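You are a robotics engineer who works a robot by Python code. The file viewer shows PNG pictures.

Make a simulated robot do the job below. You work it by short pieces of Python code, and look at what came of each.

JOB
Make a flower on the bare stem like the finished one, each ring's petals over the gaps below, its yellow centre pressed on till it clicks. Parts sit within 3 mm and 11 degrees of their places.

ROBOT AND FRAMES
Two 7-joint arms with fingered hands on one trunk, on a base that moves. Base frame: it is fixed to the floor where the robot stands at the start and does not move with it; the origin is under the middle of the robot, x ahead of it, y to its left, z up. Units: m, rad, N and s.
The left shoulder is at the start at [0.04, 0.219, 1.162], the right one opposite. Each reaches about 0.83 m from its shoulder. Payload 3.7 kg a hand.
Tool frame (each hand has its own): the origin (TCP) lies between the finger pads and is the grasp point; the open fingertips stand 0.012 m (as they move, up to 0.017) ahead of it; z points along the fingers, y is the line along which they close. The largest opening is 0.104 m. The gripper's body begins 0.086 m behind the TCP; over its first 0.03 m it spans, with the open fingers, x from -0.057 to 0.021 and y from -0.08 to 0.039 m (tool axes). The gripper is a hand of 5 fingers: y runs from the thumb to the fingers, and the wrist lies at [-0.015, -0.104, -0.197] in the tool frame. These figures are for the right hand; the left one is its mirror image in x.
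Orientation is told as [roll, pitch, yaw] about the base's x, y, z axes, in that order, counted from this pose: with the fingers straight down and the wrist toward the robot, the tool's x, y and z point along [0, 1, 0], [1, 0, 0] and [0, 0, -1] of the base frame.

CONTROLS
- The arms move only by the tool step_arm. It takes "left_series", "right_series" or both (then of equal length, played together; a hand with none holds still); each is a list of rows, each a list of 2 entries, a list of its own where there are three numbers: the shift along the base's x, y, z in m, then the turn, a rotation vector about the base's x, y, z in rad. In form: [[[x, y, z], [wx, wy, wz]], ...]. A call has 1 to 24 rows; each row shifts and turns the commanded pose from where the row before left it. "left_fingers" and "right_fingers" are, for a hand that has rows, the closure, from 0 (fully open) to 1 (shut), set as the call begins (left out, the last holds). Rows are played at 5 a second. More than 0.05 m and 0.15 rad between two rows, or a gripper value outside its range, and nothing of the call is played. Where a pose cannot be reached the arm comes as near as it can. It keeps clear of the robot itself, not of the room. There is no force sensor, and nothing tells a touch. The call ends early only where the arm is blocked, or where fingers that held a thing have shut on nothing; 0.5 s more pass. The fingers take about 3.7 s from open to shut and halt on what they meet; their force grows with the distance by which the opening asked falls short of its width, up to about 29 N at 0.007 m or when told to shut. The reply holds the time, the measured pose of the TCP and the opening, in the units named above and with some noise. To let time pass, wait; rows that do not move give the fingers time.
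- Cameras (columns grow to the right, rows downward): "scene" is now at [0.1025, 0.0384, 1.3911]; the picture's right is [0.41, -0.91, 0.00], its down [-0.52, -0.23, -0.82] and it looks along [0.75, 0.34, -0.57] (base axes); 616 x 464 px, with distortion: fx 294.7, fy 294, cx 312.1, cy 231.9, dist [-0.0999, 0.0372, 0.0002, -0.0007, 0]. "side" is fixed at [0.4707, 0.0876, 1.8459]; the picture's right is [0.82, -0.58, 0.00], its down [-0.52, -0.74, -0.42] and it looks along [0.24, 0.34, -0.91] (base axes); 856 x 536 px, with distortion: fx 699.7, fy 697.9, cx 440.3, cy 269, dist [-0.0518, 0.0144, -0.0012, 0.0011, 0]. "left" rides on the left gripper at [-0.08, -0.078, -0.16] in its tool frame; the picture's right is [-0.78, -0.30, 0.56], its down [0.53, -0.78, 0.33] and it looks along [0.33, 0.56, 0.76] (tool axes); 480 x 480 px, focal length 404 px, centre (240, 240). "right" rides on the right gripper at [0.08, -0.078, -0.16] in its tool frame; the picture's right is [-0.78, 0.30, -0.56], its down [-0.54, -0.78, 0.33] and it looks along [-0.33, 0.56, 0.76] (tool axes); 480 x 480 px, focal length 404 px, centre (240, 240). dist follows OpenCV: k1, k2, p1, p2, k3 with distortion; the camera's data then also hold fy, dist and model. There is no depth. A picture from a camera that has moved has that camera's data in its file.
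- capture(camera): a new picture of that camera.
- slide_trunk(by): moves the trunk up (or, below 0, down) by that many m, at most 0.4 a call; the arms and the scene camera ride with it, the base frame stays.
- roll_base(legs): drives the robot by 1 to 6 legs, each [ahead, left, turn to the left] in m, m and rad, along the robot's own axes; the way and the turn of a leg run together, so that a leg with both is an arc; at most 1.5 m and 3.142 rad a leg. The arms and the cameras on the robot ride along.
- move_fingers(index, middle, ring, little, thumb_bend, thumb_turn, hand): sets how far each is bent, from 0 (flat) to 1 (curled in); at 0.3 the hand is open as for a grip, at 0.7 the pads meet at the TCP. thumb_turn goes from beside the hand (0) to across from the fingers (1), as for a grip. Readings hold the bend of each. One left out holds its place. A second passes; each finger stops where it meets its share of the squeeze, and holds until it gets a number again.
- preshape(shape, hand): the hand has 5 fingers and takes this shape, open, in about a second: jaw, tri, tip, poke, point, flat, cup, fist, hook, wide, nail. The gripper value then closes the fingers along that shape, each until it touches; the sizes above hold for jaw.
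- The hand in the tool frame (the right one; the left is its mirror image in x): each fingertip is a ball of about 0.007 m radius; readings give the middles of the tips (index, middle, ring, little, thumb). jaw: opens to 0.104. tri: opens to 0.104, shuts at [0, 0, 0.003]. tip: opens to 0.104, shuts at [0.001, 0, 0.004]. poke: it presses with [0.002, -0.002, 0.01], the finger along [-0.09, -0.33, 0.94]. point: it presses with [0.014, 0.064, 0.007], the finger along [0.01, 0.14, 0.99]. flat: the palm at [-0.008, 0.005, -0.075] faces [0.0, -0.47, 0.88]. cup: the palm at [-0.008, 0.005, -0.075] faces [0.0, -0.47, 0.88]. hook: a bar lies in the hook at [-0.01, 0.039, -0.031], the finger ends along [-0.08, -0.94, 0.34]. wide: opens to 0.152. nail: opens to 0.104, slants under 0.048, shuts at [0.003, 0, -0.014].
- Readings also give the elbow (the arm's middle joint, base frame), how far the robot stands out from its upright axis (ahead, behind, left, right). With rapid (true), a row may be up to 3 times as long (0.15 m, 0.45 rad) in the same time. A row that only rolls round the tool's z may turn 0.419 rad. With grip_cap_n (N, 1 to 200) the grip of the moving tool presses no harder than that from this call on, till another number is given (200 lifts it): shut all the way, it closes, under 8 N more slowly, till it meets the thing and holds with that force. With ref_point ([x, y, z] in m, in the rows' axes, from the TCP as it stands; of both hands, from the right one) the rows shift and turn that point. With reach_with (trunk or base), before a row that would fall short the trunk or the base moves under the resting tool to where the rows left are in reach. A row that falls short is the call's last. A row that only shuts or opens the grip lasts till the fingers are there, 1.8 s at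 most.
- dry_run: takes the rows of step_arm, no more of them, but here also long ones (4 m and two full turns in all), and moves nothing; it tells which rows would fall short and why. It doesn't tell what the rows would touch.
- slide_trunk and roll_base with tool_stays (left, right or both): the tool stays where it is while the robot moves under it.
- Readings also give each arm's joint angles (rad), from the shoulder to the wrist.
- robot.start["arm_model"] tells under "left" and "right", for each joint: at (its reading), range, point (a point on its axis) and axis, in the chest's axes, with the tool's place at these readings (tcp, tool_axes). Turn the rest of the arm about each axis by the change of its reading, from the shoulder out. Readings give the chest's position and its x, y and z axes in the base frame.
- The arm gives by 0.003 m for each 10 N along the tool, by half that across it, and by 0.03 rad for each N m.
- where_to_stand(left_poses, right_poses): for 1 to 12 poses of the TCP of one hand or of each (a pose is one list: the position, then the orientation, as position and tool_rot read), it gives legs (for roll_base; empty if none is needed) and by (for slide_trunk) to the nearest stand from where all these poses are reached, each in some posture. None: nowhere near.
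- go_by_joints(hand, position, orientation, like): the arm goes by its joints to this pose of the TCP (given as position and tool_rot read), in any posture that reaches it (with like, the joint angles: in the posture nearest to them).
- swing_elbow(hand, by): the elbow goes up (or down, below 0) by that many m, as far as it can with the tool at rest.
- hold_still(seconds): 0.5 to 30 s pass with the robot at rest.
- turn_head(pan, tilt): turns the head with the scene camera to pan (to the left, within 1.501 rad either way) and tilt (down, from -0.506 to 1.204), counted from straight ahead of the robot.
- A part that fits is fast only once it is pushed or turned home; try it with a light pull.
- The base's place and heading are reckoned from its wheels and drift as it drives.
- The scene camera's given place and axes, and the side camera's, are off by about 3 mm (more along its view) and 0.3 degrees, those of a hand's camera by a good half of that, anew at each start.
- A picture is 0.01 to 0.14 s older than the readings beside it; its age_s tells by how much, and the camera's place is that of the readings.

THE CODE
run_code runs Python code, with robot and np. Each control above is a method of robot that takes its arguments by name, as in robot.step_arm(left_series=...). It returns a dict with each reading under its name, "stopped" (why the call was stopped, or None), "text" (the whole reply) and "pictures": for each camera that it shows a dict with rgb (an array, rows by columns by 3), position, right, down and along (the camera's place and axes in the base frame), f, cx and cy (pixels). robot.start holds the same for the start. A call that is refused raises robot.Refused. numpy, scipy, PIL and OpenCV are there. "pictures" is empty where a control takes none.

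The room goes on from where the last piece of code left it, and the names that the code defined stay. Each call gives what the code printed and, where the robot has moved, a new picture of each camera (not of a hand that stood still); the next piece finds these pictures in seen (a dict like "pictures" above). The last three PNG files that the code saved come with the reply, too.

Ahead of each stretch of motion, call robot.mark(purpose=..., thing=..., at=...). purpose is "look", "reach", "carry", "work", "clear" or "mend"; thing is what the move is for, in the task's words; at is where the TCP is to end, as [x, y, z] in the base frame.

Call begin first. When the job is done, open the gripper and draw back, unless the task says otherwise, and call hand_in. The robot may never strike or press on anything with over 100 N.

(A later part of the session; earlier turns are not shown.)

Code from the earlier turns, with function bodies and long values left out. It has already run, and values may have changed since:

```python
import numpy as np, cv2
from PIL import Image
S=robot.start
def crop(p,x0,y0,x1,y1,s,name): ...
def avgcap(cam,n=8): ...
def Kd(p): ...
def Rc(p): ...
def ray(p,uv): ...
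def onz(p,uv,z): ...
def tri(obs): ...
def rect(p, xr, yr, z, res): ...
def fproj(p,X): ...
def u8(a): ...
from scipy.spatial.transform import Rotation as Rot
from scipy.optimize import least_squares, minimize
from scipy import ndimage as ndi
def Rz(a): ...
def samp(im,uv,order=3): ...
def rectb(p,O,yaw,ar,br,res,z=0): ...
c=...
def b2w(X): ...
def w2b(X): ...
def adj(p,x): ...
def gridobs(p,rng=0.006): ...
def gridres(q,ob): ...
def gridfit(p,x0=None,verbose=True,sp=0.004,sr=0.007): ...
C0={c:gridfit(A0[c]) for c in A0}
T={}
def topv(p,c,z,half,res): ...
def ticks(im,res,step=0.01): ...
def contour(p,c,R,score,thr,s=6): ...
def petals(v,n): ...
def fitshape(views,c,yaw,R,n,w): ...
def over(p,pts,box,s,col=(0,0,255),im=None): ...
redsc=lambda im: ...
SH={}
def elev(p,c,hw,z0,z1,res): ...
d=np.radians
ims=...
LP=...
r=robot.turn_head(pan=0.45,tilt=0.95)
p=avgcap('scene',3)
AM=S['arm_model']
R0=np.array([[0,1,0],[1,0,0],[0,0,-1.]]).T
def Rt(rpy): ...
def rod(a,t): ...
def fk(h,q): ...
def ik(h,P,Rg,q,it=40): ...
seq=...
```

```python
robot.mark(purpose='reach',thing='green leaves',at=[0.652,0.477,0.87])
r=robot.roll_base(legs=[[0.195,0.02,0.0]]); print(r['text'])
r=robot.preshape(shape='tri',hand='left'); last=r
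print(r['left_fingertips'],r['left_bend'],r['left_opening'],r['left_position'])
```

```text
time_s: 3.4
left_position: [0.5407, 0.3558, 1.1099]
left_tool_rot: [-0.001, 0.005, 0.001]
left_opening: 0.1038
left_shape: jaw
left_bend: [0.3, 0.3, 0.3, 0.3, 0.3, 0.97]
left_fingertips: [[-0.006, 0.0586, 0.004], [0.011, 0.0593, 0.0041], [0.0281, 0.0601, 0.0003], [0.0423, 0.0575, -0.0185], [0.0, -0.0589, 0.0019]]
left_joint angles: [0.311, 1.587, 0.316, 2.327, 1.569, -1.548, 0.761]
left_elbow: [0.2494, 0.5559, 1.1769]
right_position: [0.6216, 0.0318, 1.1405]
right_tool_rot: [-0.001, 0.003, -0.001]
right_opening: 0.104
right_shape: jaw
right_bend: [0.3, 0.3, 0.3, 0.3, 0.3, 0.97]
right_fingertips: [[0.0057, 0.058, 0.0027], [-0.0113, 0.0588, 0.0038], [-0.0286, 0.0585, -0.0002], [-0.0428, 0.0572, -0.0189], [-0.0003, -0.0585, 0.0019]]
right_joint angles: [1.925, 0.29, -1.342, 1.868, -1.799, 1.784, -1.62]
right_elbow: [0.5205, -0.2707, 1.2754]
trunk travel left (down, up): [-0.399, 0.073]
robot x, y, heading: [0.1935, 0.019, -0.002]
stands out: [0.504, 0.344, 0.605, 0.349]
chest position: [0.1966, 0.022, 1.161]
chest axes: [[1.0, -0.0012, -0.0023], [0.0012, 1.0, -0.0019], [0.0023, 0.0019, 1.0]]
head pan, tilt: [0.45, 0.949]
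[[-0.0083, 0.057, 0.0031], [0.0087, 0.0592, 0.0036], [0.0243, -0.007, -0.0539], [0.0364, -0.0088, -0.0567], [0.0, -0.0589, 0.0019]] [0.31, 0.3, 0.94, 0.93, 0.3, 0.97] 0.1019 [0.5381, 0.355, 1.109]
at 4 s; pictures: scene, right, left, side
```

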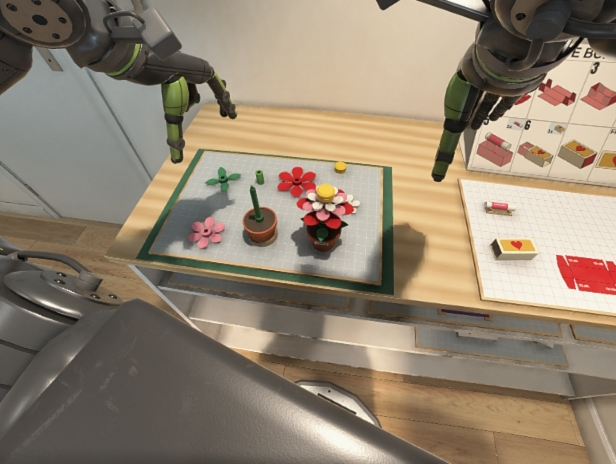

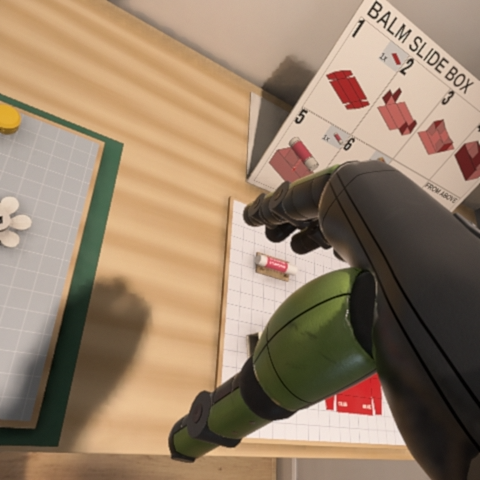

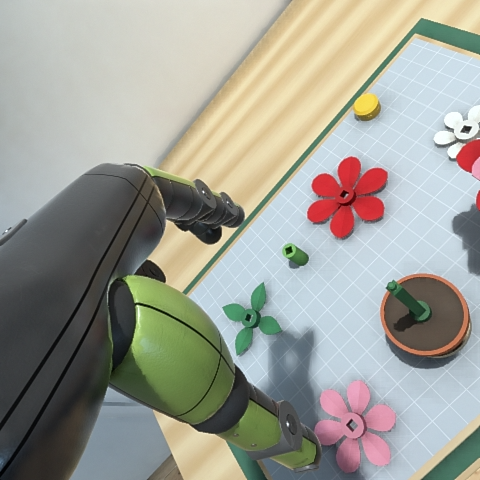

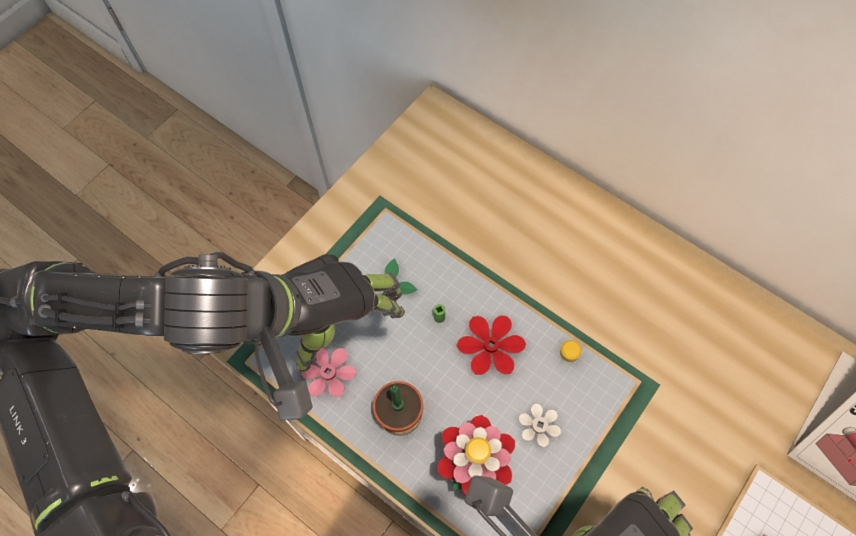

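```python
A1={c:avgcap(c,6) for c in ['left','scene','right']}
C1={c:gridfit(A1[c]) for c in A1}
p=C1['left']; print(A1['left']['position'])
grsc=lambda im:im[...,1]-(im[...,0]+im[...,2])/2
views=[(C0['side'],contour(C0['side'],T['leaf'],.05,grsc,22)),(p,contour(p,T['leaf'],.046,grsc,22))]
x,e=fitshape(views,T['leaf'],d(44.5),.046,4,.009); SH['leaf']=x; print(x[:2],np.degrees(x[2]),x[3:]*1000,e)
for k,yaw,R,w,thr in [('pink',23,.041,.011,28),('red',26,.051,.014,70)]:
    views=[(q,contour(q,T[k],R+.004,redsc,thr+(10 if q is C0['side'] else 0))) for q in [C0['side'],C0['left'],p]]
    x,e=fitshape(views,T[k],np.radians(yaw),R,6,w); SH[k]=x; print(k,x[:2],np.degrees(x[2]),x[3:]*1000,e)
crop(p,370,265,450,335,14,'a.png')
crop(p,215,235,315,360,9,'b.png')
ims=[ticks(topv(p,T[k],z,0.015,0.0001),0.0001,0.005) for k,z in [('tube',.890),('collar',.916),('collar',.994),('red',.868),('leaf',.868),('pink',.868),('white',.868),('yel',.871)]]
Image.fromarray(np.vstack([np.hstack(ims[i:i+4]) for i in (0,4)])).save('c.png')
```

```text
n 282 mad mm 0.05 dx mm [ 0.9413 -0.1133 -2.0526] deg [0.2724 0.0165 0.2023] sd [0.24 0.18 0.21]
n 333 mad mm 0.28 dx mm [ 0.9174 -2.026   3.075 ] deg [0.2757 0.0443 0.3483] sd [0.24 0.22 0.24]
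n 61 mad mm 0.024 dx mm [-2.7291  1.3657 -0.2046] deg [0.0979 0.125  0.1162] sd [1.17 1.4  1.19]
[0.4613 0.2767 1.2699]
[0.6524 0.4779] 44.484000475514506 [44.9195  4.9705  8.8659 10.6578  9.5276  6.1308  2.8706  3.3707  5.3538
  7.0785  7.3209] 0.1553189599748004
pink [0.5053 0.4136] 22.6390481081042 [41.2202  4.7876  7.9456 10.5133 11.3288  9.2861  5.2264  2.2259  4.8078
  6.779   6.6027] 0.18128751994147965
red [0.7233 0.3108] 25.915534755230794 [51.2106  4.8883  9.4218 12.6622 13.9654 11.5741  6.5093  3.2882  5.1229
  6.9948  6.0898] 0.14487407352087794
at 4 s; pictures: a.png, b.png, c.png
```

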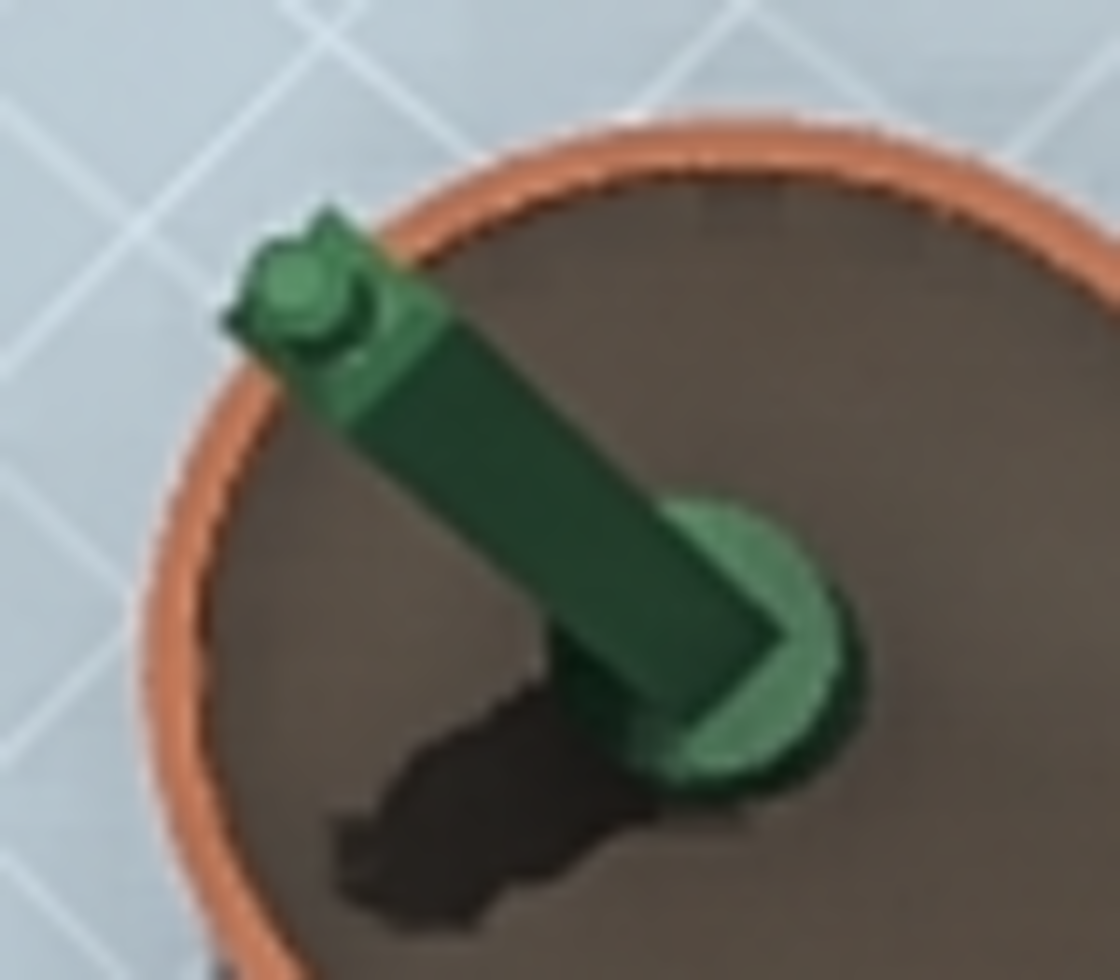

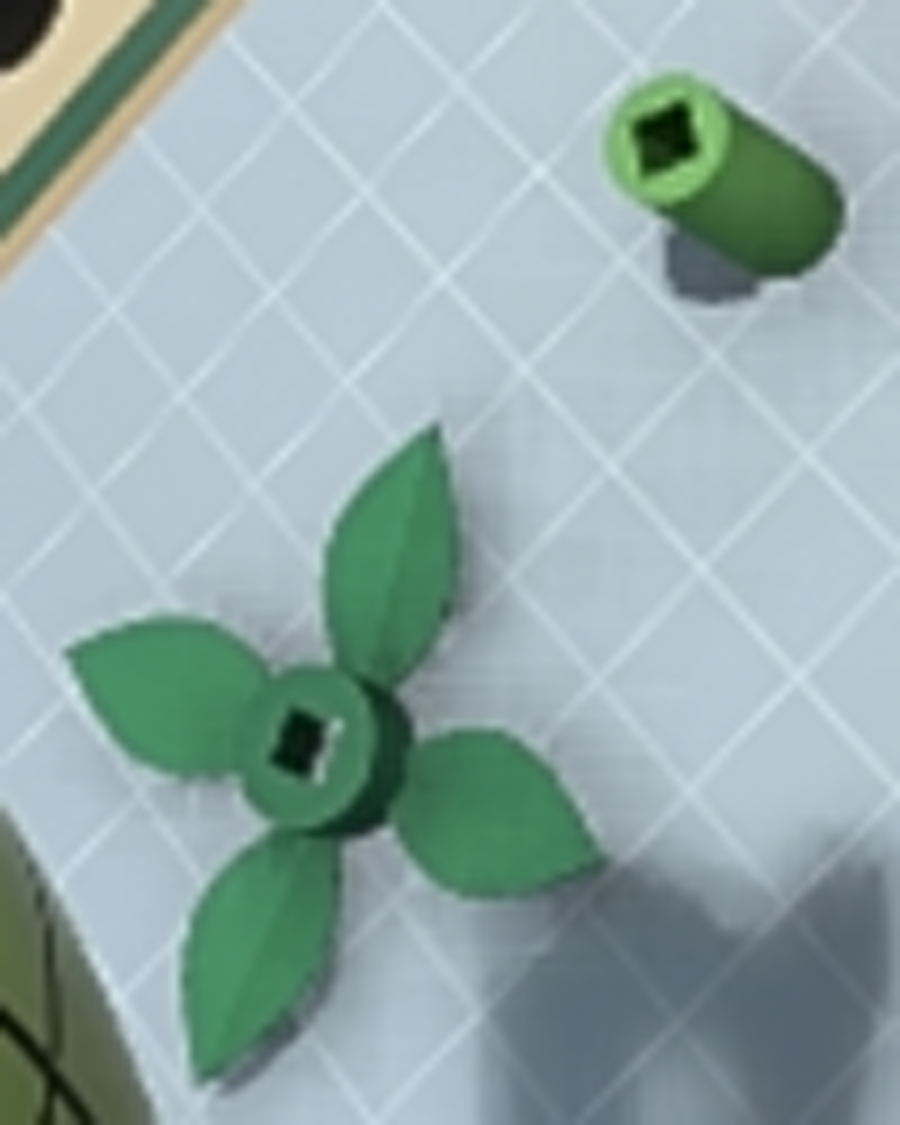

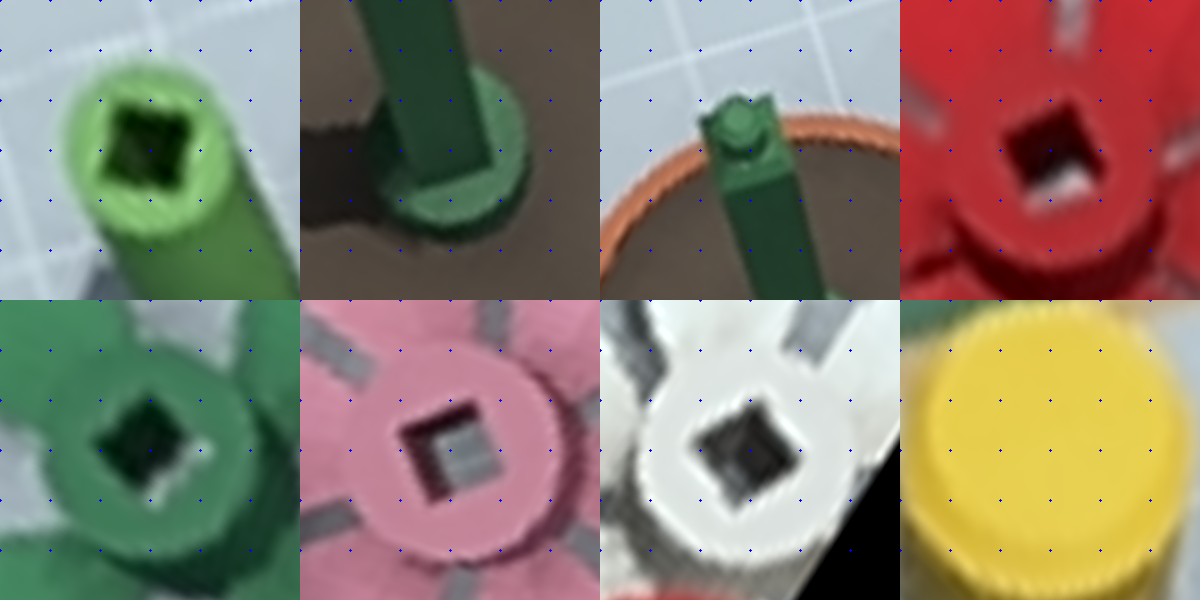

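```python
l0=C0['left']
for n,a,b in [('pin',(297,280),(630,620)),('shR',(452,316),(728,662)),('shL',(345,430),(674,727))]:
    X,e=tri([(p,(370+a[0]/14,265+a[1]/14)),(l0,(215+b[0]/12,70+b[1]/12))]); print(n,X,w2b(X),e)
print(w2b(onz(p,[(370+783/14,265+635/14),(370+685/14,265+728/14)],.916)))
from scipy.interpolate import PchipInterpolator
CMD={'p':np.array(last['left_position']),'R':Rt(last['left_tool_rot'])}
print(last['left_tool_rot'])
def plan(wps,n,ease=True):
    # wps: list of (pos, R); smooth path, eased in time
    Ps=[CMD['p']]+[np.array(w[0],float) for w in wps]; Rs=[CMD['R']]+[w[1] for w in wps]
    V=[Rot.from_matrix(R@Rs[0].T).as_rotvec() for R in Rs]; Y=np.c_[np.array(Ps),np.array(V)]
    L=np.r_[0,np.cumsum(np.linalg.norm(np.diff(Y,axis=0)*[1,1,1,.25,.25,.25],axis=1)+1e-9)]
    t=np.linspace(0,1,n+1); s=(t-0.7*np.sin(2*np.pi*t)/(2*np.pi)) if ease else t
    Z=PchipInterpolator(L/L[-1],Y)(s)
    rows=[[(Z[i+1,:3]-Z[i,:3]).tolist(),(Rot.from_rotvec(Z[i+1,3:])*Rot.from_rotvec(Z[i,3:]).inv()).as_rotvec().tolist()] for i in range(n)]
    return rows,Ps[-1],Rs[-1]
def show(r):
    print('t',r['time_s'],'stop',r['stopped'],'pos',r['left_position'],'err mm',np.round((np.array(r['left_position'])-CMD['p'])*1000,1),'rot',np.round(np.degrees(r['left_tool_rot']),2),'open',r['left_opening'])
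    f=np.array(r['left_fingertips']); print('   tips',np.round(f[[0,1,4]]*1000,1).tolist(),'bend',r['left_bend'],'q',np.round(r['left_joint angles'],2).tolist(),'chest',r['chest position'])
def go(wps,n,fingers=None,cap=None,ease=True):
    global last
    rows,P,R=plan(wps,n,ease); kw={}
    if fingers is not None: kw['left_fingers']=float(fingers)
    if cap is not None: kw['grip_cap_n']=cap
    r=robot.step_arm(left_series=rows,**kw); CMD['p']=P; CMD['R']=R; last=r; show(r)
    if r['stopped']: print(r['text'])
    return r
def Y(deg): return Rt([0,0,d(deg)])
def rel(v,n=1,dyaw=0,**kw): return go([(CMD['p']+np.array(v),Rz(d(dyaw))@CMD['R'])],n,**kw)
w=[([0.63,0.455,0.98],Y(-.5)),([0.652,0.478,0.900],Y(-.5))]
print(robot.dry_run(left_series=plan(w,12)[0])['text'])
robot.mark(purpose='reach',thing='green leaves',at=[0.652,0.478,0.874])
r=go(w,12,fingers=0.66)
```

```text
pin [0.5561 0.3038 1.0023] [[-0.0849  0.0113  0.1463]] [[0.1, -0.0], [-0.0, 0.0]]
shR [0.5536 0.2997 0.9947] [[-0.0885  0.0081  0.1387]] [[-0.4, 0.2], [0.2, -0.2]]
shL [0.5512 0.3062 0.9951] [[-0.0889  0.015   0.1391]] [[0.1, -0.1], [-0.1, 0.1]]
[[-0.0878  0.0078  0.06  ]
 [-0.0877  0.0155  0.06  ]]
[-0.004, 0.0, 0.001]
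every row is in reach
left fingertips at the last pose, as now bent (base frame): [[0.71, 0.468, 0.899], [0.711, 0.485, 0.898], [0.645, 0.502, 0.956], [0.643, 0.513, 0.959], [0.593, 0.478, 0.9]]
t 7.8 stop None pos [0.6512, 0.477, 0.9027] err mm [-0.8 -1.   2.7] rot [ 0.29  0.11 -0.57] open 0.0363
   tips [[-9.1, 25.2, 4.2], [9.2, 25.0, 3.5], [-0.2, -25.2, 3.0]] bend [0.56, 0.56, 0.95, 0.96, 0.56, 1.0] q [0.07, 1.13, 0.1, 1.83, 1.05, -1.21, 0.19] chest [0.1948, 0.0224, 1.1618]
at 8 s; pictures: scene, left, side
```

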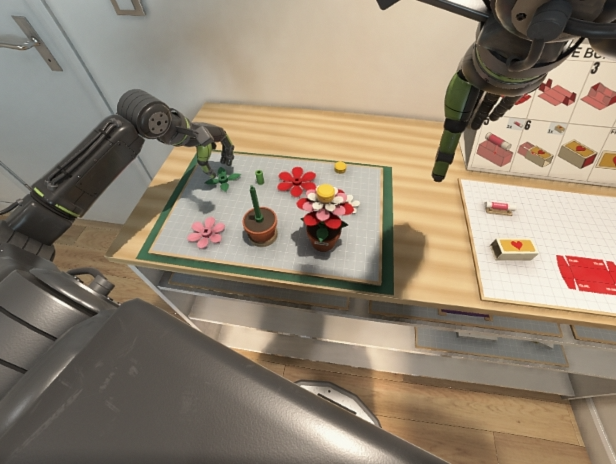

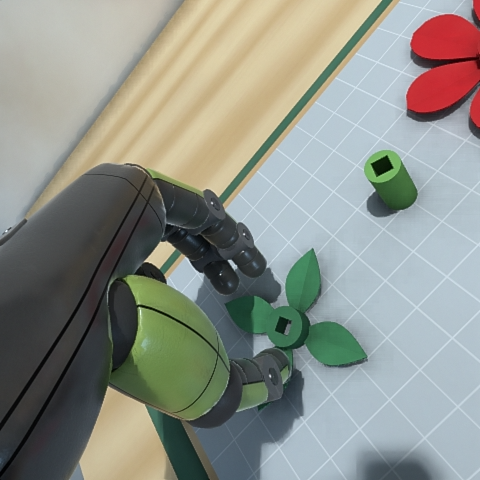

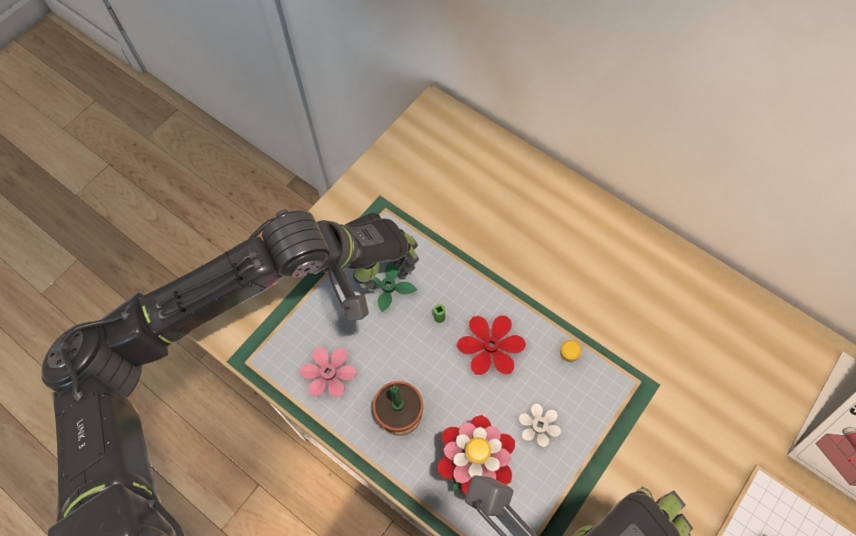

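```python
# nominal mount
pp=S['pictures']['left']; Rs_=Rt(S['left_tool_rot'])
MP=Rs_.T@(pp['position']-S['left_position']); MR=Rc(pp)@Rs_
pp=last['pictures']['left']; Rs_=Rt(last['left_tool_rot'])
MP2=Rs_.T@(pp['position']-last['left_position']); MR2=Rc(pp)@Rs_; print(MP,MP2,MR,MR2)
MP=(MP+MP2)/2; u,_,vt=np.linalg.svd(MR+MR2); MR=u@vt
def tool(p):
    R=Rc(p).T@MR; return p['position']-R@MP,R
def rpy(R): return np.round(Rot.from_matrix(R@R0.T).as_euler('xyz',degrees=True),2)
LOG=[C0['left'],C1['left']]
def look(n=4,**kw):
    a=avgcap('left',n); q=gridfit(a,LOG[-1]['x'],**kw); 
    if 'x' in q: LOG.append(q)
    t,R=tool(a); t2,R2=tool(q); print('read tcp',t,rpy(R),'seen tcp',t2,rpy(R2),'diff',np.round((t2-t)*1000,1),'cmd',CMD['p']); return q
p=look()
t,R=tool(p); f=np.array(last['left_fingertips'])[[0,1,4]]@R.T+t
def circ(c,r,n=40,R=np.eye(3)):
    a=np.linspace(0,2*np.pi,n,endpoint=False); return np.c_[r*np.cos(a),r*np.sin(a),0*a]@R.T+c
def balls(p,f): 
    o=[]
    for c in f:
        v=c-p['position']; v/=np.linalg.norm(v); e=np.cross(v,[0,0,1]); e/=np.linalg.norm(e); o.append(circ(c,.007,40,np.c_[e,np.cross(v,e),v]))
    return np.vstack(o)
def sq(c,s,yaw,n=6):
    t=np.linspace(-1,1,n,endpoint=False); e=np.c_[np.ones(n),t,0*t]*s/2
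    return np.vstack([e@Rz(yaw+k*np.pi/2).T for k in range(4)])+c
c=np.r_[SH['leaf'][:2],.868]
Image.fromarray(over(p,np.vstack([balls(p,f),circ(c,.011),sq(c,.0085,d(44.5))]),(190,210,380,410),6,(255,255,0))).save('a.png')
c=np.r_[.6865,.3911,.890]
Image.fromarray(over(p,np.vstack([circ(c,.0085),circ(c-[0,0,.034],.0085),sq(c,.0085,d(-6))]),(350,135,430,225),10,(255,0,0))).save('b.png')
```

```text
Traceback (most recent call last):
  File "code15", line 5, in <module>
    pp=last['pictures']['left']; Rs_=Rt(last['left_tool_rot'])
       ~~~~~~~~~~~~~~~~^^^^^^^^
KeyError: 'left'
at 8 s; pictures: none, as the robot has not moved
```

```python
pp=seen['left']; Rs_=Rt(last['left_tool_rot'])
MP2=Rs_.T@(pp['position']-last['left_position']); MR2=Rc(pp)@Rs_; print(MP,MP2,MR,MR2)
u,_,vt=np.linalg.svd(MR+MR2); MR=u@vt
MP=np.array([-0.0797,-0.0782,-0.1605])
def tool(p):
    R=Rc(p).T@MR; return p['position']-R@MP,R
def rpy(R): return np.round(Rot.from_matrix(R@R0.T).as_euler('xyz',degrees=True),2)
LOG=[C0['left'],C1['left']]
def look(n=4,**kw):
    a=avgcap('left',n); q=gridfit(a,LOG[-1]['x'],**kw); 
    if 'x' in q: LOG.append(q)
    t,R=tool(a); t2,R2=tool(q); print('read tcp',t,rpy(R),'seen tcp',t2,rpy(R2),'diff',np.round((t2-t)*1000,1),'cmd',CMD['p']); return q
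print([robot.capture(camera='left')['pictures']['left']['position'] for i in range(3)])
p=look()
t,R=tool(p); f=np.array(last['left_fingertips'])[[0,1,4]]@R.T+t
def circ(c,r,n=40,R=np.eye(3)):
    a=np.linspace(0,2*np.pi,n,endpoint=False); return np.c_[r*np.cos(a),r*np.sin(a),0*a]@R.T+c
def balls(p,f): 
    o=[]
    for c in f:
        v=c-p['position']; v/=np.linalg.norm(v); e=np.cross(v,[0,0,1]); e/=np.linalg.norm(e); o.append(circ(c,.007,40,np.c_[e,np.cross(v,e),v]))
    return np.vstack(o)
def sq(c,s,yaw,n=6):
    t=np.linspace(-1,1,n,endpoint=False); e=np.c_[np.ones(n),t,0*t]*s/2
    return np.vstack([e@Rz(yaw+k*np.pi/2).T for k in range(4)])+c
c=np.r_[SH['leaf'][:2],.868]
Image.fromarray(over(p,np.vstack([balls(p,f),circ(c,.011),sq(c,.0085,d(44.5))]),(190,210,380,410),6,(255,255,0))).save('a.png')
c=np.r_[.6865,.3911,.890]
Image.fromarray(over(p,np.vstack([circ(c,.0085),circ(c-[0,0,.034],.0085),sq(c,.0085,d(-6))]),(350,135,430,225),10,(255,0,0))).save('b.png')
```

```text
[-0.0796 -0.0784 -0.1612] [-0.0804 -0.0773 -0.1599] [[-0.776  -0.2965  0.5567]
 [ 0.5352 -0.7765  0.3325]
 [ 0.3337  0.556   0.7613]] [[-0.7758 -0.296   0.5572]
 [ 0.5346 -0.7774  0.3315]
 [ 0.335   0.555   0.7614]]
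[array([0.5734, 0.3966, 1.0624]), array([0.5734, 0.3966, 1.0624]), array([0.5734, 0.3966, 1.0624])]
n 81 mad mm 0.021 dx mm [ 0.9084  1.0272 -1.8877] deg [ 0.1365 -0.0312  0.1285] sd [0.28 0.32 0.29]
read tcp [0.652  0.4764 0.9022] [ 0.31  0.13 -0.54] seen tcp [0.6528 0.478  0.9005] [ 0.45  0.1  -0.41] diff [ 0.8  1.6 -1.7] cmd [0.652 0.478 0.9  ]
at 8 s; pictures: a.png, b.png
```

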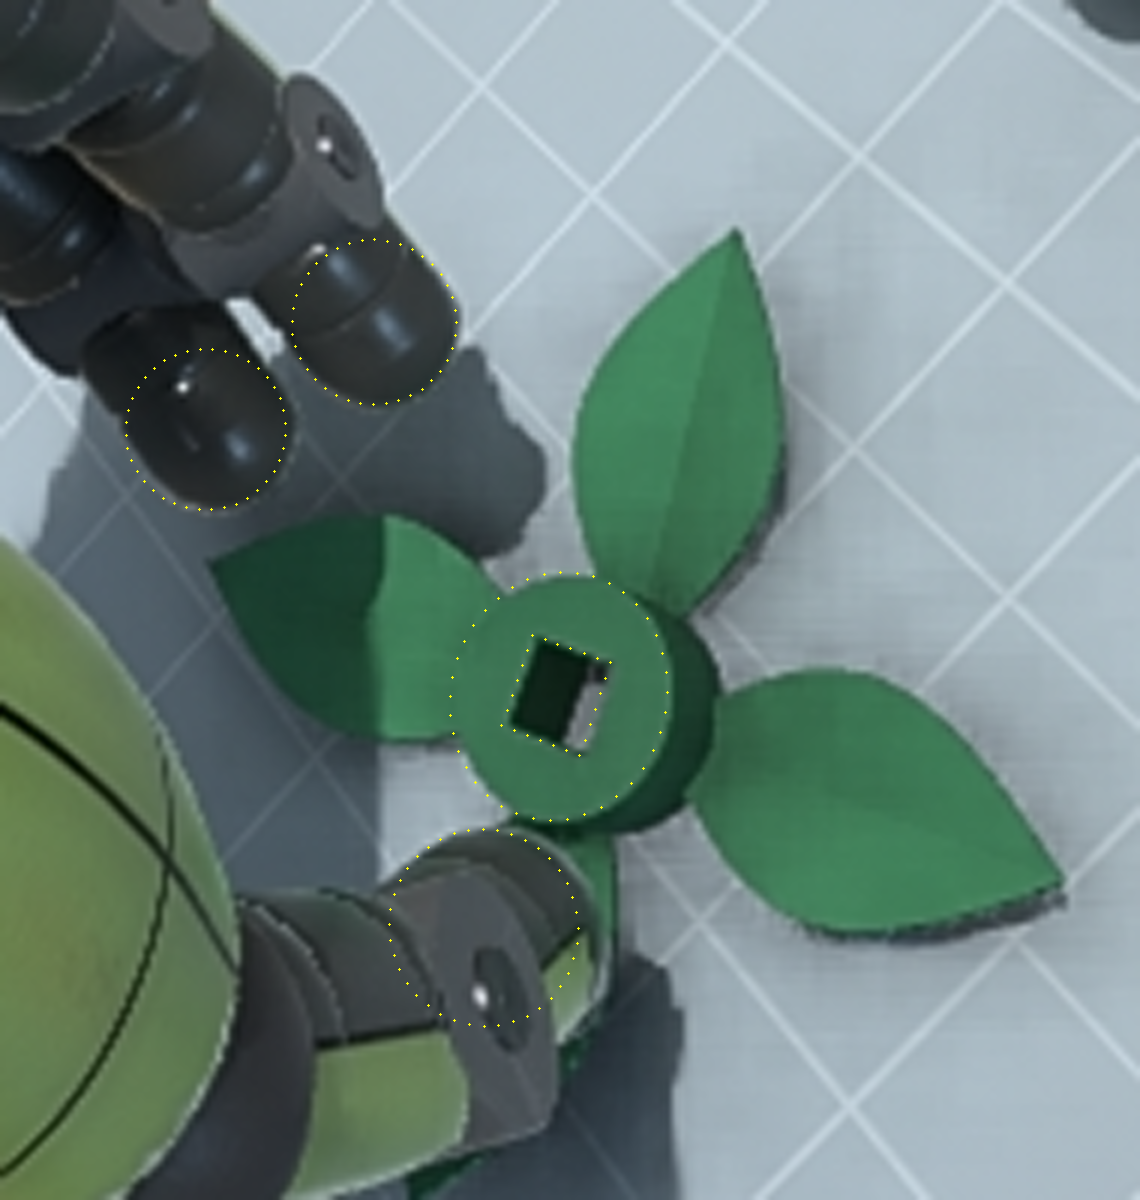

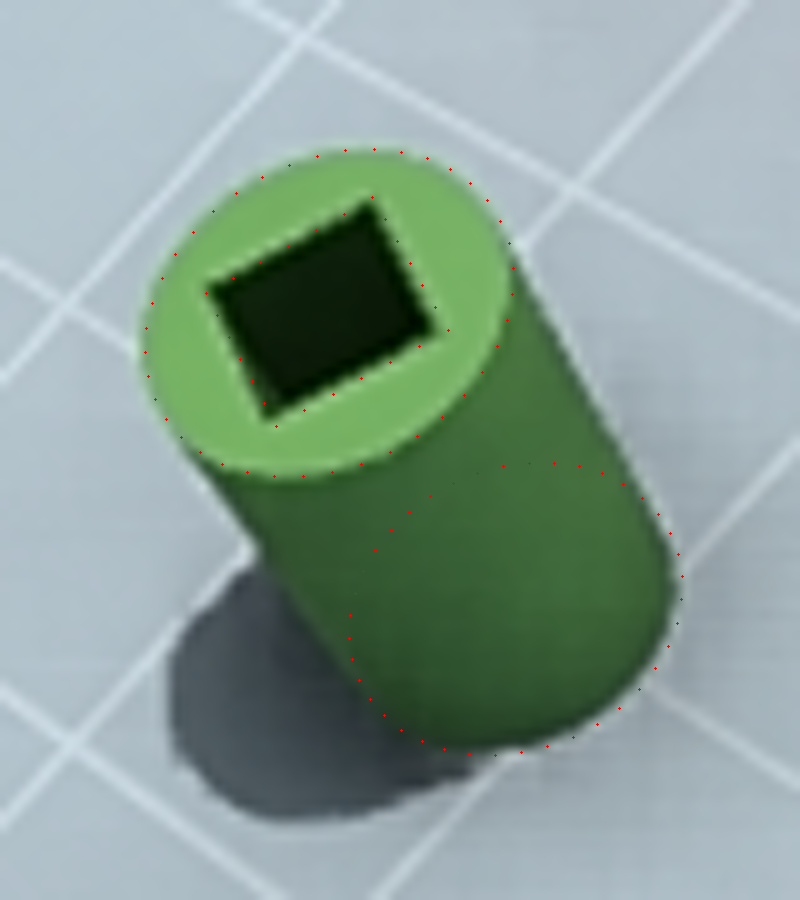

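```python
r=rel([-0.0015,-0.0003,-0.029],6,fingers=0.765,cap=6)
p=look()
def ovl(p,pts,name,box=(170,200,380,410),s=5):
    t,R=tool(p); f=np.array(last['left_fingertips'])[[0,1,4]]@R.T+t; print('tips world',f)
    Image.fromarray(over(p,np.vstack([balls(p,f)]+pts),box,s,(255,255,0))).save(name)
c=np.r_[SH['leaf'][:2],.868]
ovl(p,[circ(c,.011),sq(c,.0082,d(44.5))],'a.png')
```

```text
t 9.4 stop None pos [0.6499, 0.4776, 0.8736] err mm [-0.6 -0.1  2.6] rot [ 0.29  0.   -0.57] open 0.0243
   tips [[-9.5, 18.8, 4.5], [7.6, 19.8, 4.0], [-0.8, -19.4, 2.3]] bend [0.61, 0.61, 0.95, 0.96, 0.61, 1.0] q [0.03, 1.09, 0.09, 1.8, 1.01, -1.15, 0.17] chest [0.1947, 0.0222, 1.1619]
n 75 mad mm 0.041 dx mm [ 1.8347  0.3659 -1.2828] deg [ 0.1678 -0.0479  0.1538] sd [0.22 0.33 0.29]
read tcp [0.6508 0.4776 0.8719] [ 0.24  0.01 -0.57] seen tcp [0.6526 0.4786 0.8709] [ 0.41 -0.04 -0.41] diff [ 1.8  1.  -1. ] cmd [0.6505 0.4777 0.871 ]
tips world [[0.6713 0.469  0.8663]
 [0.6724 0.4861 0.867 ]
 [0.6331 0.478  0.8686]]
at 9 s; pictures: scene, left, side, a.png
```

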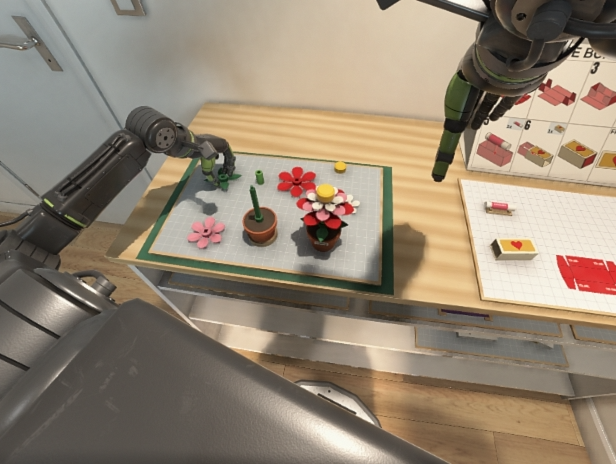

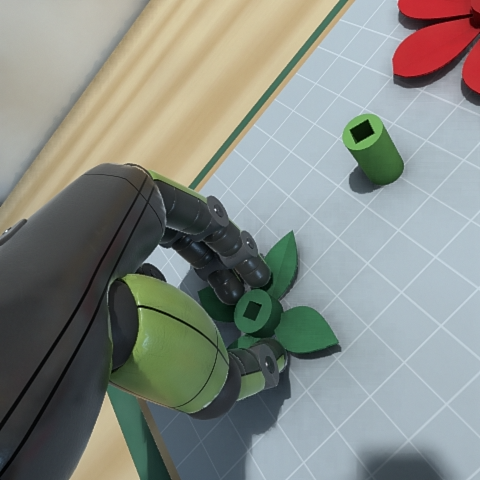

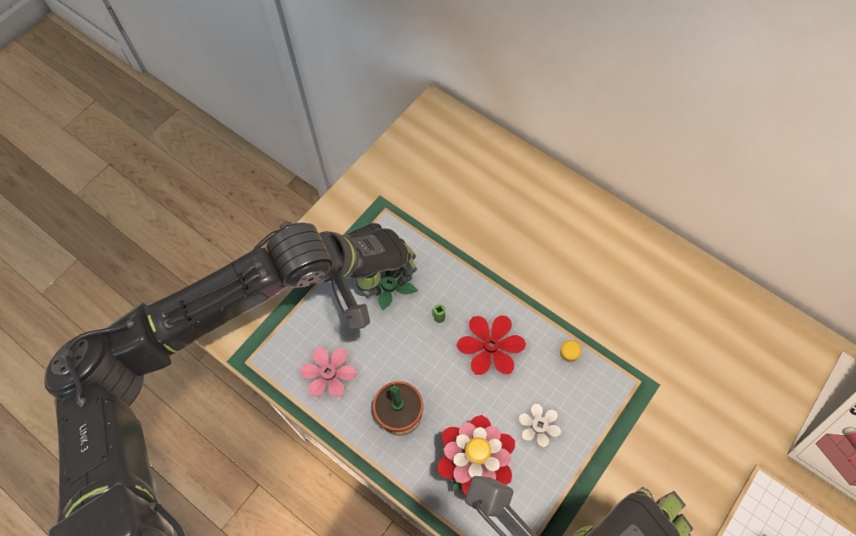

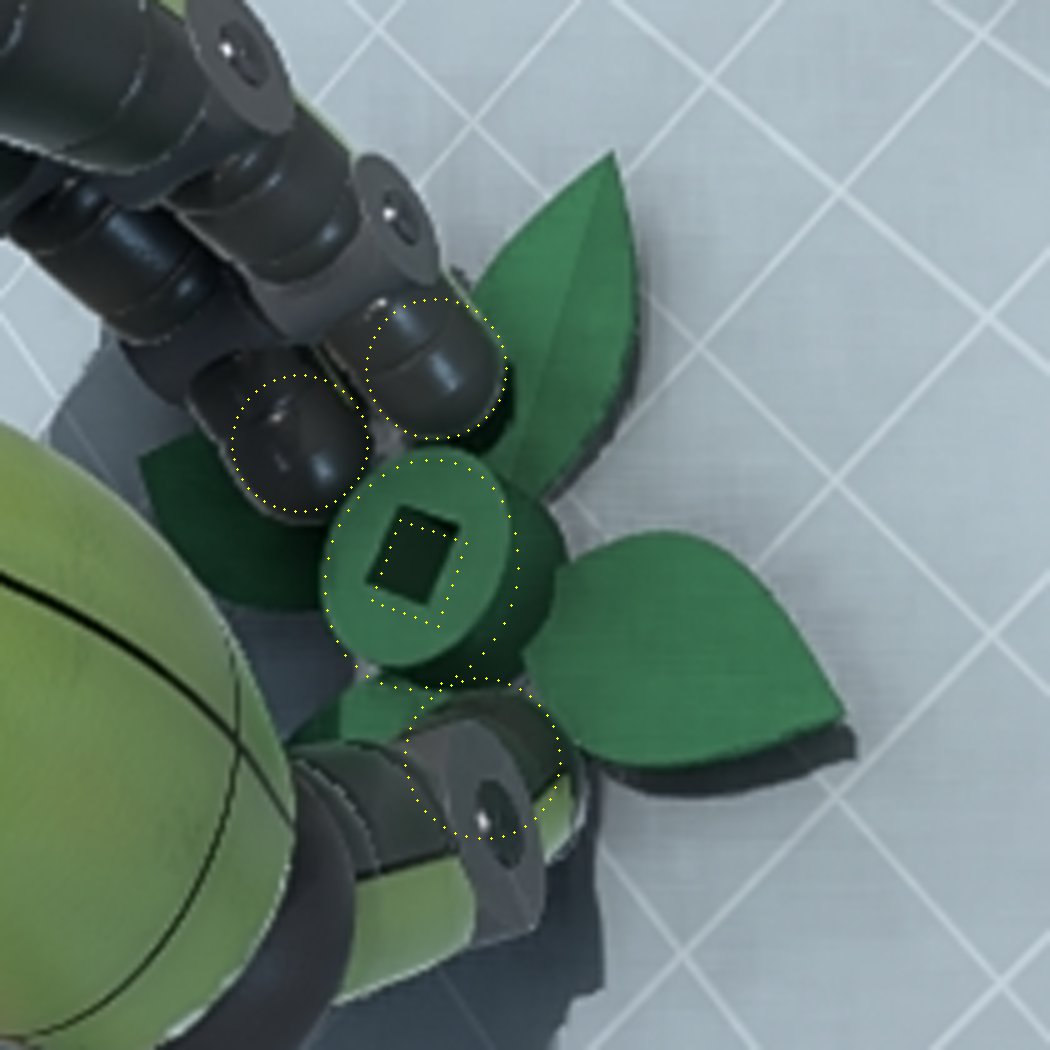

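```python
NP={'leaf':4,'red':6,'pink':6,'white':6}
def model(k):
    # closed/open curves as (points, tangents, kind); origin = hub bottom centre, x along a petal
    L=[]
    def add(P,kind,closed=True):
        Tn=(np.roll(P,-1,0)-np.roll(P,1,0)) if closed else np.gradient(P,axis=0)
        L.append((P,Tn/np.linalg.norm(Tn,axis=1)[:,None],np.full(len(P),kind)))
    h=.034 if k=='tube' else .012; r=.0085 if k=='tube' else .011
    add(circ(np.array([0,0,h]),r,48),0)
    for j in range(4):
        t=np.linspace(-.75,.75,10); add(np.c_[np.ones(10),t,0*t]*.0041@Rz(j*np.pi/2).T+[0,0,h],1,False)
    if k in NP:
        M=petals(SH[k][3:],NP[k]).reshape(NP[k],320,3)
        for m in M: add(m[14:155:4],2,False); add(m[165:306:4],2,False)
    else: add(circ(np.zeros(3),r,48),3)
    return [np.concatenate(z) for z in zip(*L)]
def pose(x): return Rot.from_rotvec([x[3],x[4],0]).as_matrix()@Rz(x[5]),x[:3]
def ispart(k,c):
    R,G,Bl=c[...,0],c[...,1],c[...,2]
    if k=='leaf': return (G>1.35*R)&(Bl>1.02*R)&(G>1.15*Bl)
    if k=='tube': return (G>1.25*R)&(G>1.3*Bl)
    if k=='red': return (R>1.8*G)&(R>50)
    if k=='pink': return (R>1.2*G)&(Bl>1.05*G)&(R>60)
    if k=='white': return (R>90)&(R>0.9*Bl)&(Bl>0.85*R)&(G>0.93*R)
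def fitpart(p,k,x0,sig=(.003,.003,.003,.15,.15,.15),rngs=(6,3,2,2),name=None,box=None,s=4):
    P,Tn,kind=model(k); x=np.array(x0,float); x0=x.copy(); im=p.get('rgbf',p['rgb']).astype(float)
    for rg in rngs:
        R,t=pose(x); W=P@R.T+t; uv=fproj(p,W); tn=fproj(p,W+1e-4*Tn@R.T)-uv; tn/=np.linalg.norm(tn,axis=1)[:,None]; nn=np.c_[tn[:,1],-tn[:,0]]
        ss=np.arange(-rg-2,rg+2.01,.25); U=uv[:,None]+ss[None,:,None]*nn[:,None]
        c=np.stack([samp(im[...,j],U,3) for j in range(3)],-1); g=np.linalg.norm(ndi.gaussian_filter1d(c,2,axis=1,order=1),axis=2)*4
        gw=g*np.exp(-.5*(ss/rg)**2); gw[:,:8]=0; gw[:,-8:]=0; j=gw.argmax(1); I=np.arange(len(j))
        for _ in range(3): j=np.clip(j+(g[I,j+1]>g[I,j]).astype(int)-(g[I,j-1]>g[I,j]).astype(int),7,len(ss)-8)
        den=g[I,j-1]-2*g[I,j]+g[I,j+1]; o=ss[j]+.25*np.clip(.5*(g[I,j-1]-g[I,j+1])/np.minimum(den,-1e-6),-1,1)
        a=ispart(k,c[I,j-7]); b=ispart(k,c[I,j+7])
        ok=(g[I,j]>7)&np.where(kind>=2,a^b,a|b)&(uv.min(1)>4)&(uv[:,0]<im.shape[1]-4)&(uv[:,1]<im.shape[0]-4)
        if k=='tube': ok&=(kind!=3)|(((P*[1,1,0])@R.T*(p['position']-W)).sum(1)>0)
        E=uv+o[:,None]*nn
        def res(x):
            R,t=pose(x); return np.r_[((fproj(p,P[ok]@R.T+t)-E[ok])*nn[ok]).sum(1)/.5,np.tile((x-x0)/sig,100)/10*2]
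        so=least_squares(res,x,loss='cauchy',x_scale=[.001]*3+[.02]*3); x=so.x
    R,t=pose(x); e=np.abs(so.fun[:ok.sum()])*.5
    print(k,'pos',x[:3],'tilt',np.round(np.degrees(x[3:5]),1),'yaw',round(np.degrees(x[5]),1),'n',ok.sum(),'med px',round(np.median(e),2))
    if name:
        W=P@R.T+t
        if box is None:
            uv=fproj(p,W); box=(*np.maximum(uv.min(0).astype(int)-25,0),*(uv.max(0).astype(int)+25))
        o=over(p,W[ok],box,s,(255,255,0)); o=over(p,W[~ok],box,s,(0,0,255),o) if (~ok).any() else o; Image.fromarray(o).save(name)
    return x
pts=np.array([(612,150),(846,715),(140,458),(402,503),(461,524),(428,606),(366,584)])/5+[170,200]
M=np.array([(0,-.045,.0073),(-.045,0,.0073),(.045,0,.0073),(.0041,-.0041,.012),(-.0041,-.0041,.012),(-.0041,.0041,.012),(.0041,.0041,.012)])
so=least_squares(lambda x:(fproj(p,M@pose(x)[0].T+x[:3])-pts).ravel(),np.r_[.6524,.4777,.857,0,0,d(44.5)]); print(so.x[:3],np.degrees(so.x[3:]),so.fun)
x=fitpart(LOG[-2],'leaf',np.r_[.6524,.4777,.856,0,0,d(44.5)],name='b.png')
x=fitpart(p,'leaf',so.x,name='a.png')
t,R=tool(p); f=np.array(last['left_fingertips'])[[0,1,4]]@R.T+t; print((f-x[:3])@pose(x)[0])
```

```text
[0.6517 0.4765 0.8589] [ 0.4092  6.6878 44.2788] [-0.5196  0.4867  0.7012  0.4085  0.7069  0.1067 -0.7891 -0.2221  0.0404
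 -0.0951 -0.0263 -0.1348 -0.1743 -0.5791]
leaf pos [0.6528 0.4781 0.855 ] tilt [ 0.5 -1.5] yaw 44.5 n 299 med px 0.25
leaf pos [0.6528 0.4779 0.8564] tilt [1.  7.6] yaw 44.6 n 255 med px 0.28
[[ 0.006  -0.0181  0.0125]
 [ 0.0187 -0.0067  0.0129]
 [-0.0148  0.015   0.0095]]
at 9 s; pictures: b.png, a.png
```

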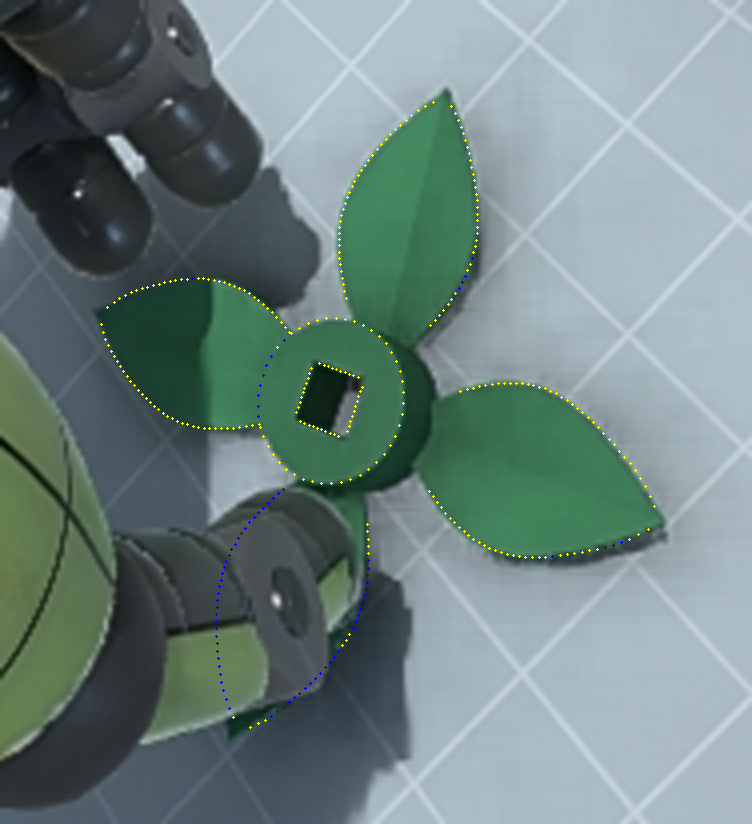

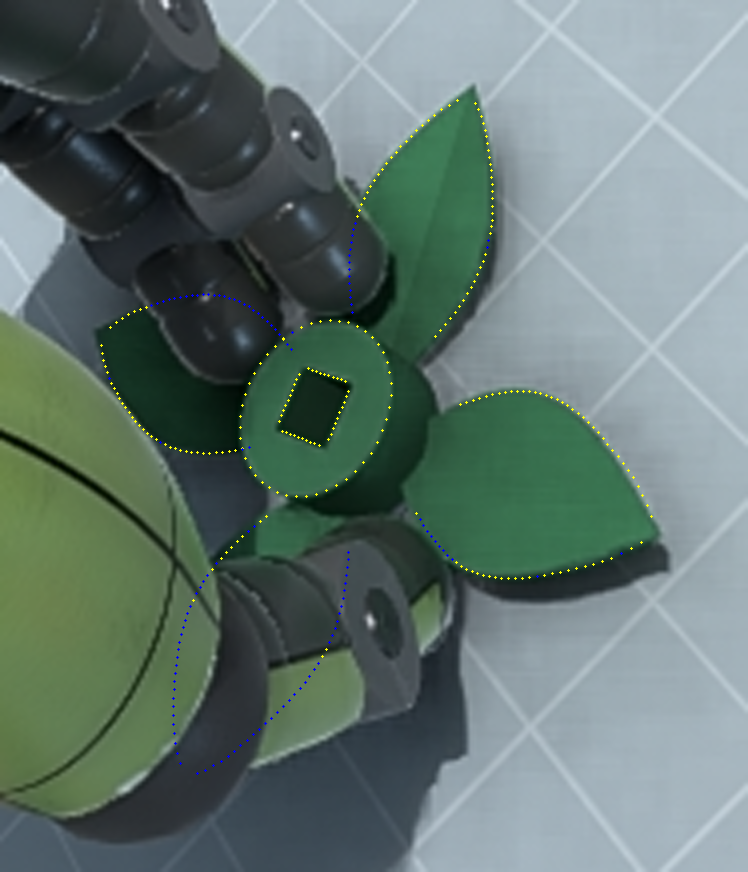

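```python
def YP(yaw,pitch=-4.5,roll=0): return Rt([d(roll),d(pitch),d(yaw)])
r=go([(CMD['p']+[-0.0015,-0.0003,0.0],YP(-.5))],2)
r=rel([0,0,0],1,fingers=1.0,cap=7)
def refine(k,views):
    # views: pictures in which the part lies flat and untouched
    v=SH[k].copy(); v0=v.copy()
    for it in range(3):
        SH[k]=v; P,Tn,kind=model(k); obs=[]
        for p in views:
            im=p.get('rgbf',p['rgb']).astype(float); R=Rz(v[2]); W=P@R.T+[v[0],v[1],.856]; uv=fproj(p,W); tn=fproj(p,W+1e-4*Tn@R.T)-uv; tn/=np.linalg.norm(tn,axis=1)[:,None]; nn=np.c_[tn[:,1],-tn[:,0]]
            ss=np.arange(-4,4.01,.25); U=uv[:,None]+ss[None,:,None]*nn[:,None]
            c=np.stack([samp(im[...,j],U,3) for j in range(3)],-1); g=np.linalg.norm(ndi.gaussian_filter1d(c,2,axis=1,order=1),axis=2)*4
            gw=g.copy(); gw[:,:9]=0; gw[:,-9:]=0; j=gw.argmax(1); I=np.arange(len(j))
            den=g[I,j-1]-2*g[I,j]+g[I,j+1]; o=ss[j]+.25*np.clip(.5*(g[I,j-1]-g[I,j+1])/np.minimum(den,-1e-6),-1,1)
            a=ispart(k,c[I,j-7]); b=ispart(k,c[I,j+7]); ok=(g[I,j]>7)&np.where(kind>=2,a^b,a|b)&(uv.min(1)>4)&(uv.max(1)<476)
            obs.append((p,ok,uv+o[:,None]*nn,nn))
        def res(v):
            SH[k]=v; W=model(k)[0]@Rz(v[2]).T+[v[0],v[1],.856]
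            return np.concatenate([((fproj(p,W[ok])-E[ok])*nn[ok]).sum(1)/.3 for p,ok,E,nn in obs]+[(v-v0)[3:]/.001])
        so=least_squares(res,v,loss='cauchy',x_scale=np.r_[.001,.001,.03,np.full(11,.001)],max_nfev=15); v=so.x
    SH[k]=v; print(k,v[:2],np.degrees(v[2]),v[3:]*1000,np.median(np.abs(so.fun))*.3)
refine('leaf',[LOG[1],LOG[2]])
x=fitpart(LOG[2],'leaf',np.r_[.6524,.4777,.856,0,0,d(44.5)])
p=look()
x=fitpart(p,'leaf',x,name='a.png')
def inhand(p,x):
    t,R=tool(p); Rp,tp=pose(x); f=np.array(last['left_fingertips'])[[0,1,4]]@R.T+t
    print('part in tool mm',np.round(R.T@(tp-t)*1000,1),'axis',np.round(R.T@Rp[:,2],3),'tips in part',np.round((f-tp)@Rp*1000,1).tolist()); return R.T@(tp-t),R.T@Rp
IH=inhand(p,x)
```

```text
t 10.2 stop None pos [0.6487, 0.4768, 0.8725] err mm [-0.3 -0.6  1.5] rot [ 0.29 -4.24 -0.52] open 0.0243
   tips [[-9.5, 18.8, 4.5], [7.6, 19.8, 4.0], [-0.8, -19.4, 2.3]] bend [0.6, 0.61, 0.95, 0.96, 0.61, 1.0] q [-0.08, 1.07, 0.18, 1.85, 0.98, -1.07, 0.17] chest [0.1944, 0.0224, 1.1618]
t 11.5 stop None pos [0.649, 0.4768, 0.8725] err mm [-0.  -0.6  1.5] rot [ 0.29 -4.13 -0.52] open 0.017
   tips [[-7.6, 15.4, 3.2], [9.2, 14.5, 3.1], [0.7, -14.4, 2.8]] bend [0.65, 0.64, 0.99, 1.0, 0.63, 1.0] q [-0.08, 1.07, 0.18, 1.85, 0.98, -1.07, 0.17] chest [0.1947, 0.0223, 1.1618]
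leaf [0.652  0.4775] 44.46776011975192 [46.1672  5.0455  9.2853 10.7291  9.3411  5.3714  1.9724  3.1963  6.1826
  7.9641  8.3219] 0.16162272253502005
leaf pos [0.6524 0.4778 0.8553] tilt [ 0.3 -0.2] yaw 44.5 n 299 med px 0.16
n 76 mad mm 0.027 dx mm [ 1.975  -0.0353 -2.5585] deg [0.0896 0.0965 0.1801] sd [0.17 0.27 0.24]
read tcp [0.649  0.4776 0.873 ] [ 0.32 -4.27 -0.59] seen tcp [0.6505 0.4781 0.8704] [ 0.41 -4.18 -0.41] diff [ 1.5  0.5 -2.6] cmd [0.649  0.4774 0.871 ]
leaf pos [0.6509 0.4773 0.8553] tilt [-0.5  0.9] yaw 47.3 n 248 med px 0.24
part in tool mm [-0.9 -0.7 15.1] axis [ 0.015  0.088 -0.996] tips in part [[5.0, -15.8, 13.2], [16.8, -3.8, 13.5], [-8.9, 11.8, 11.1]]
at 11 s; pictures: scene, left, side, a.png
```

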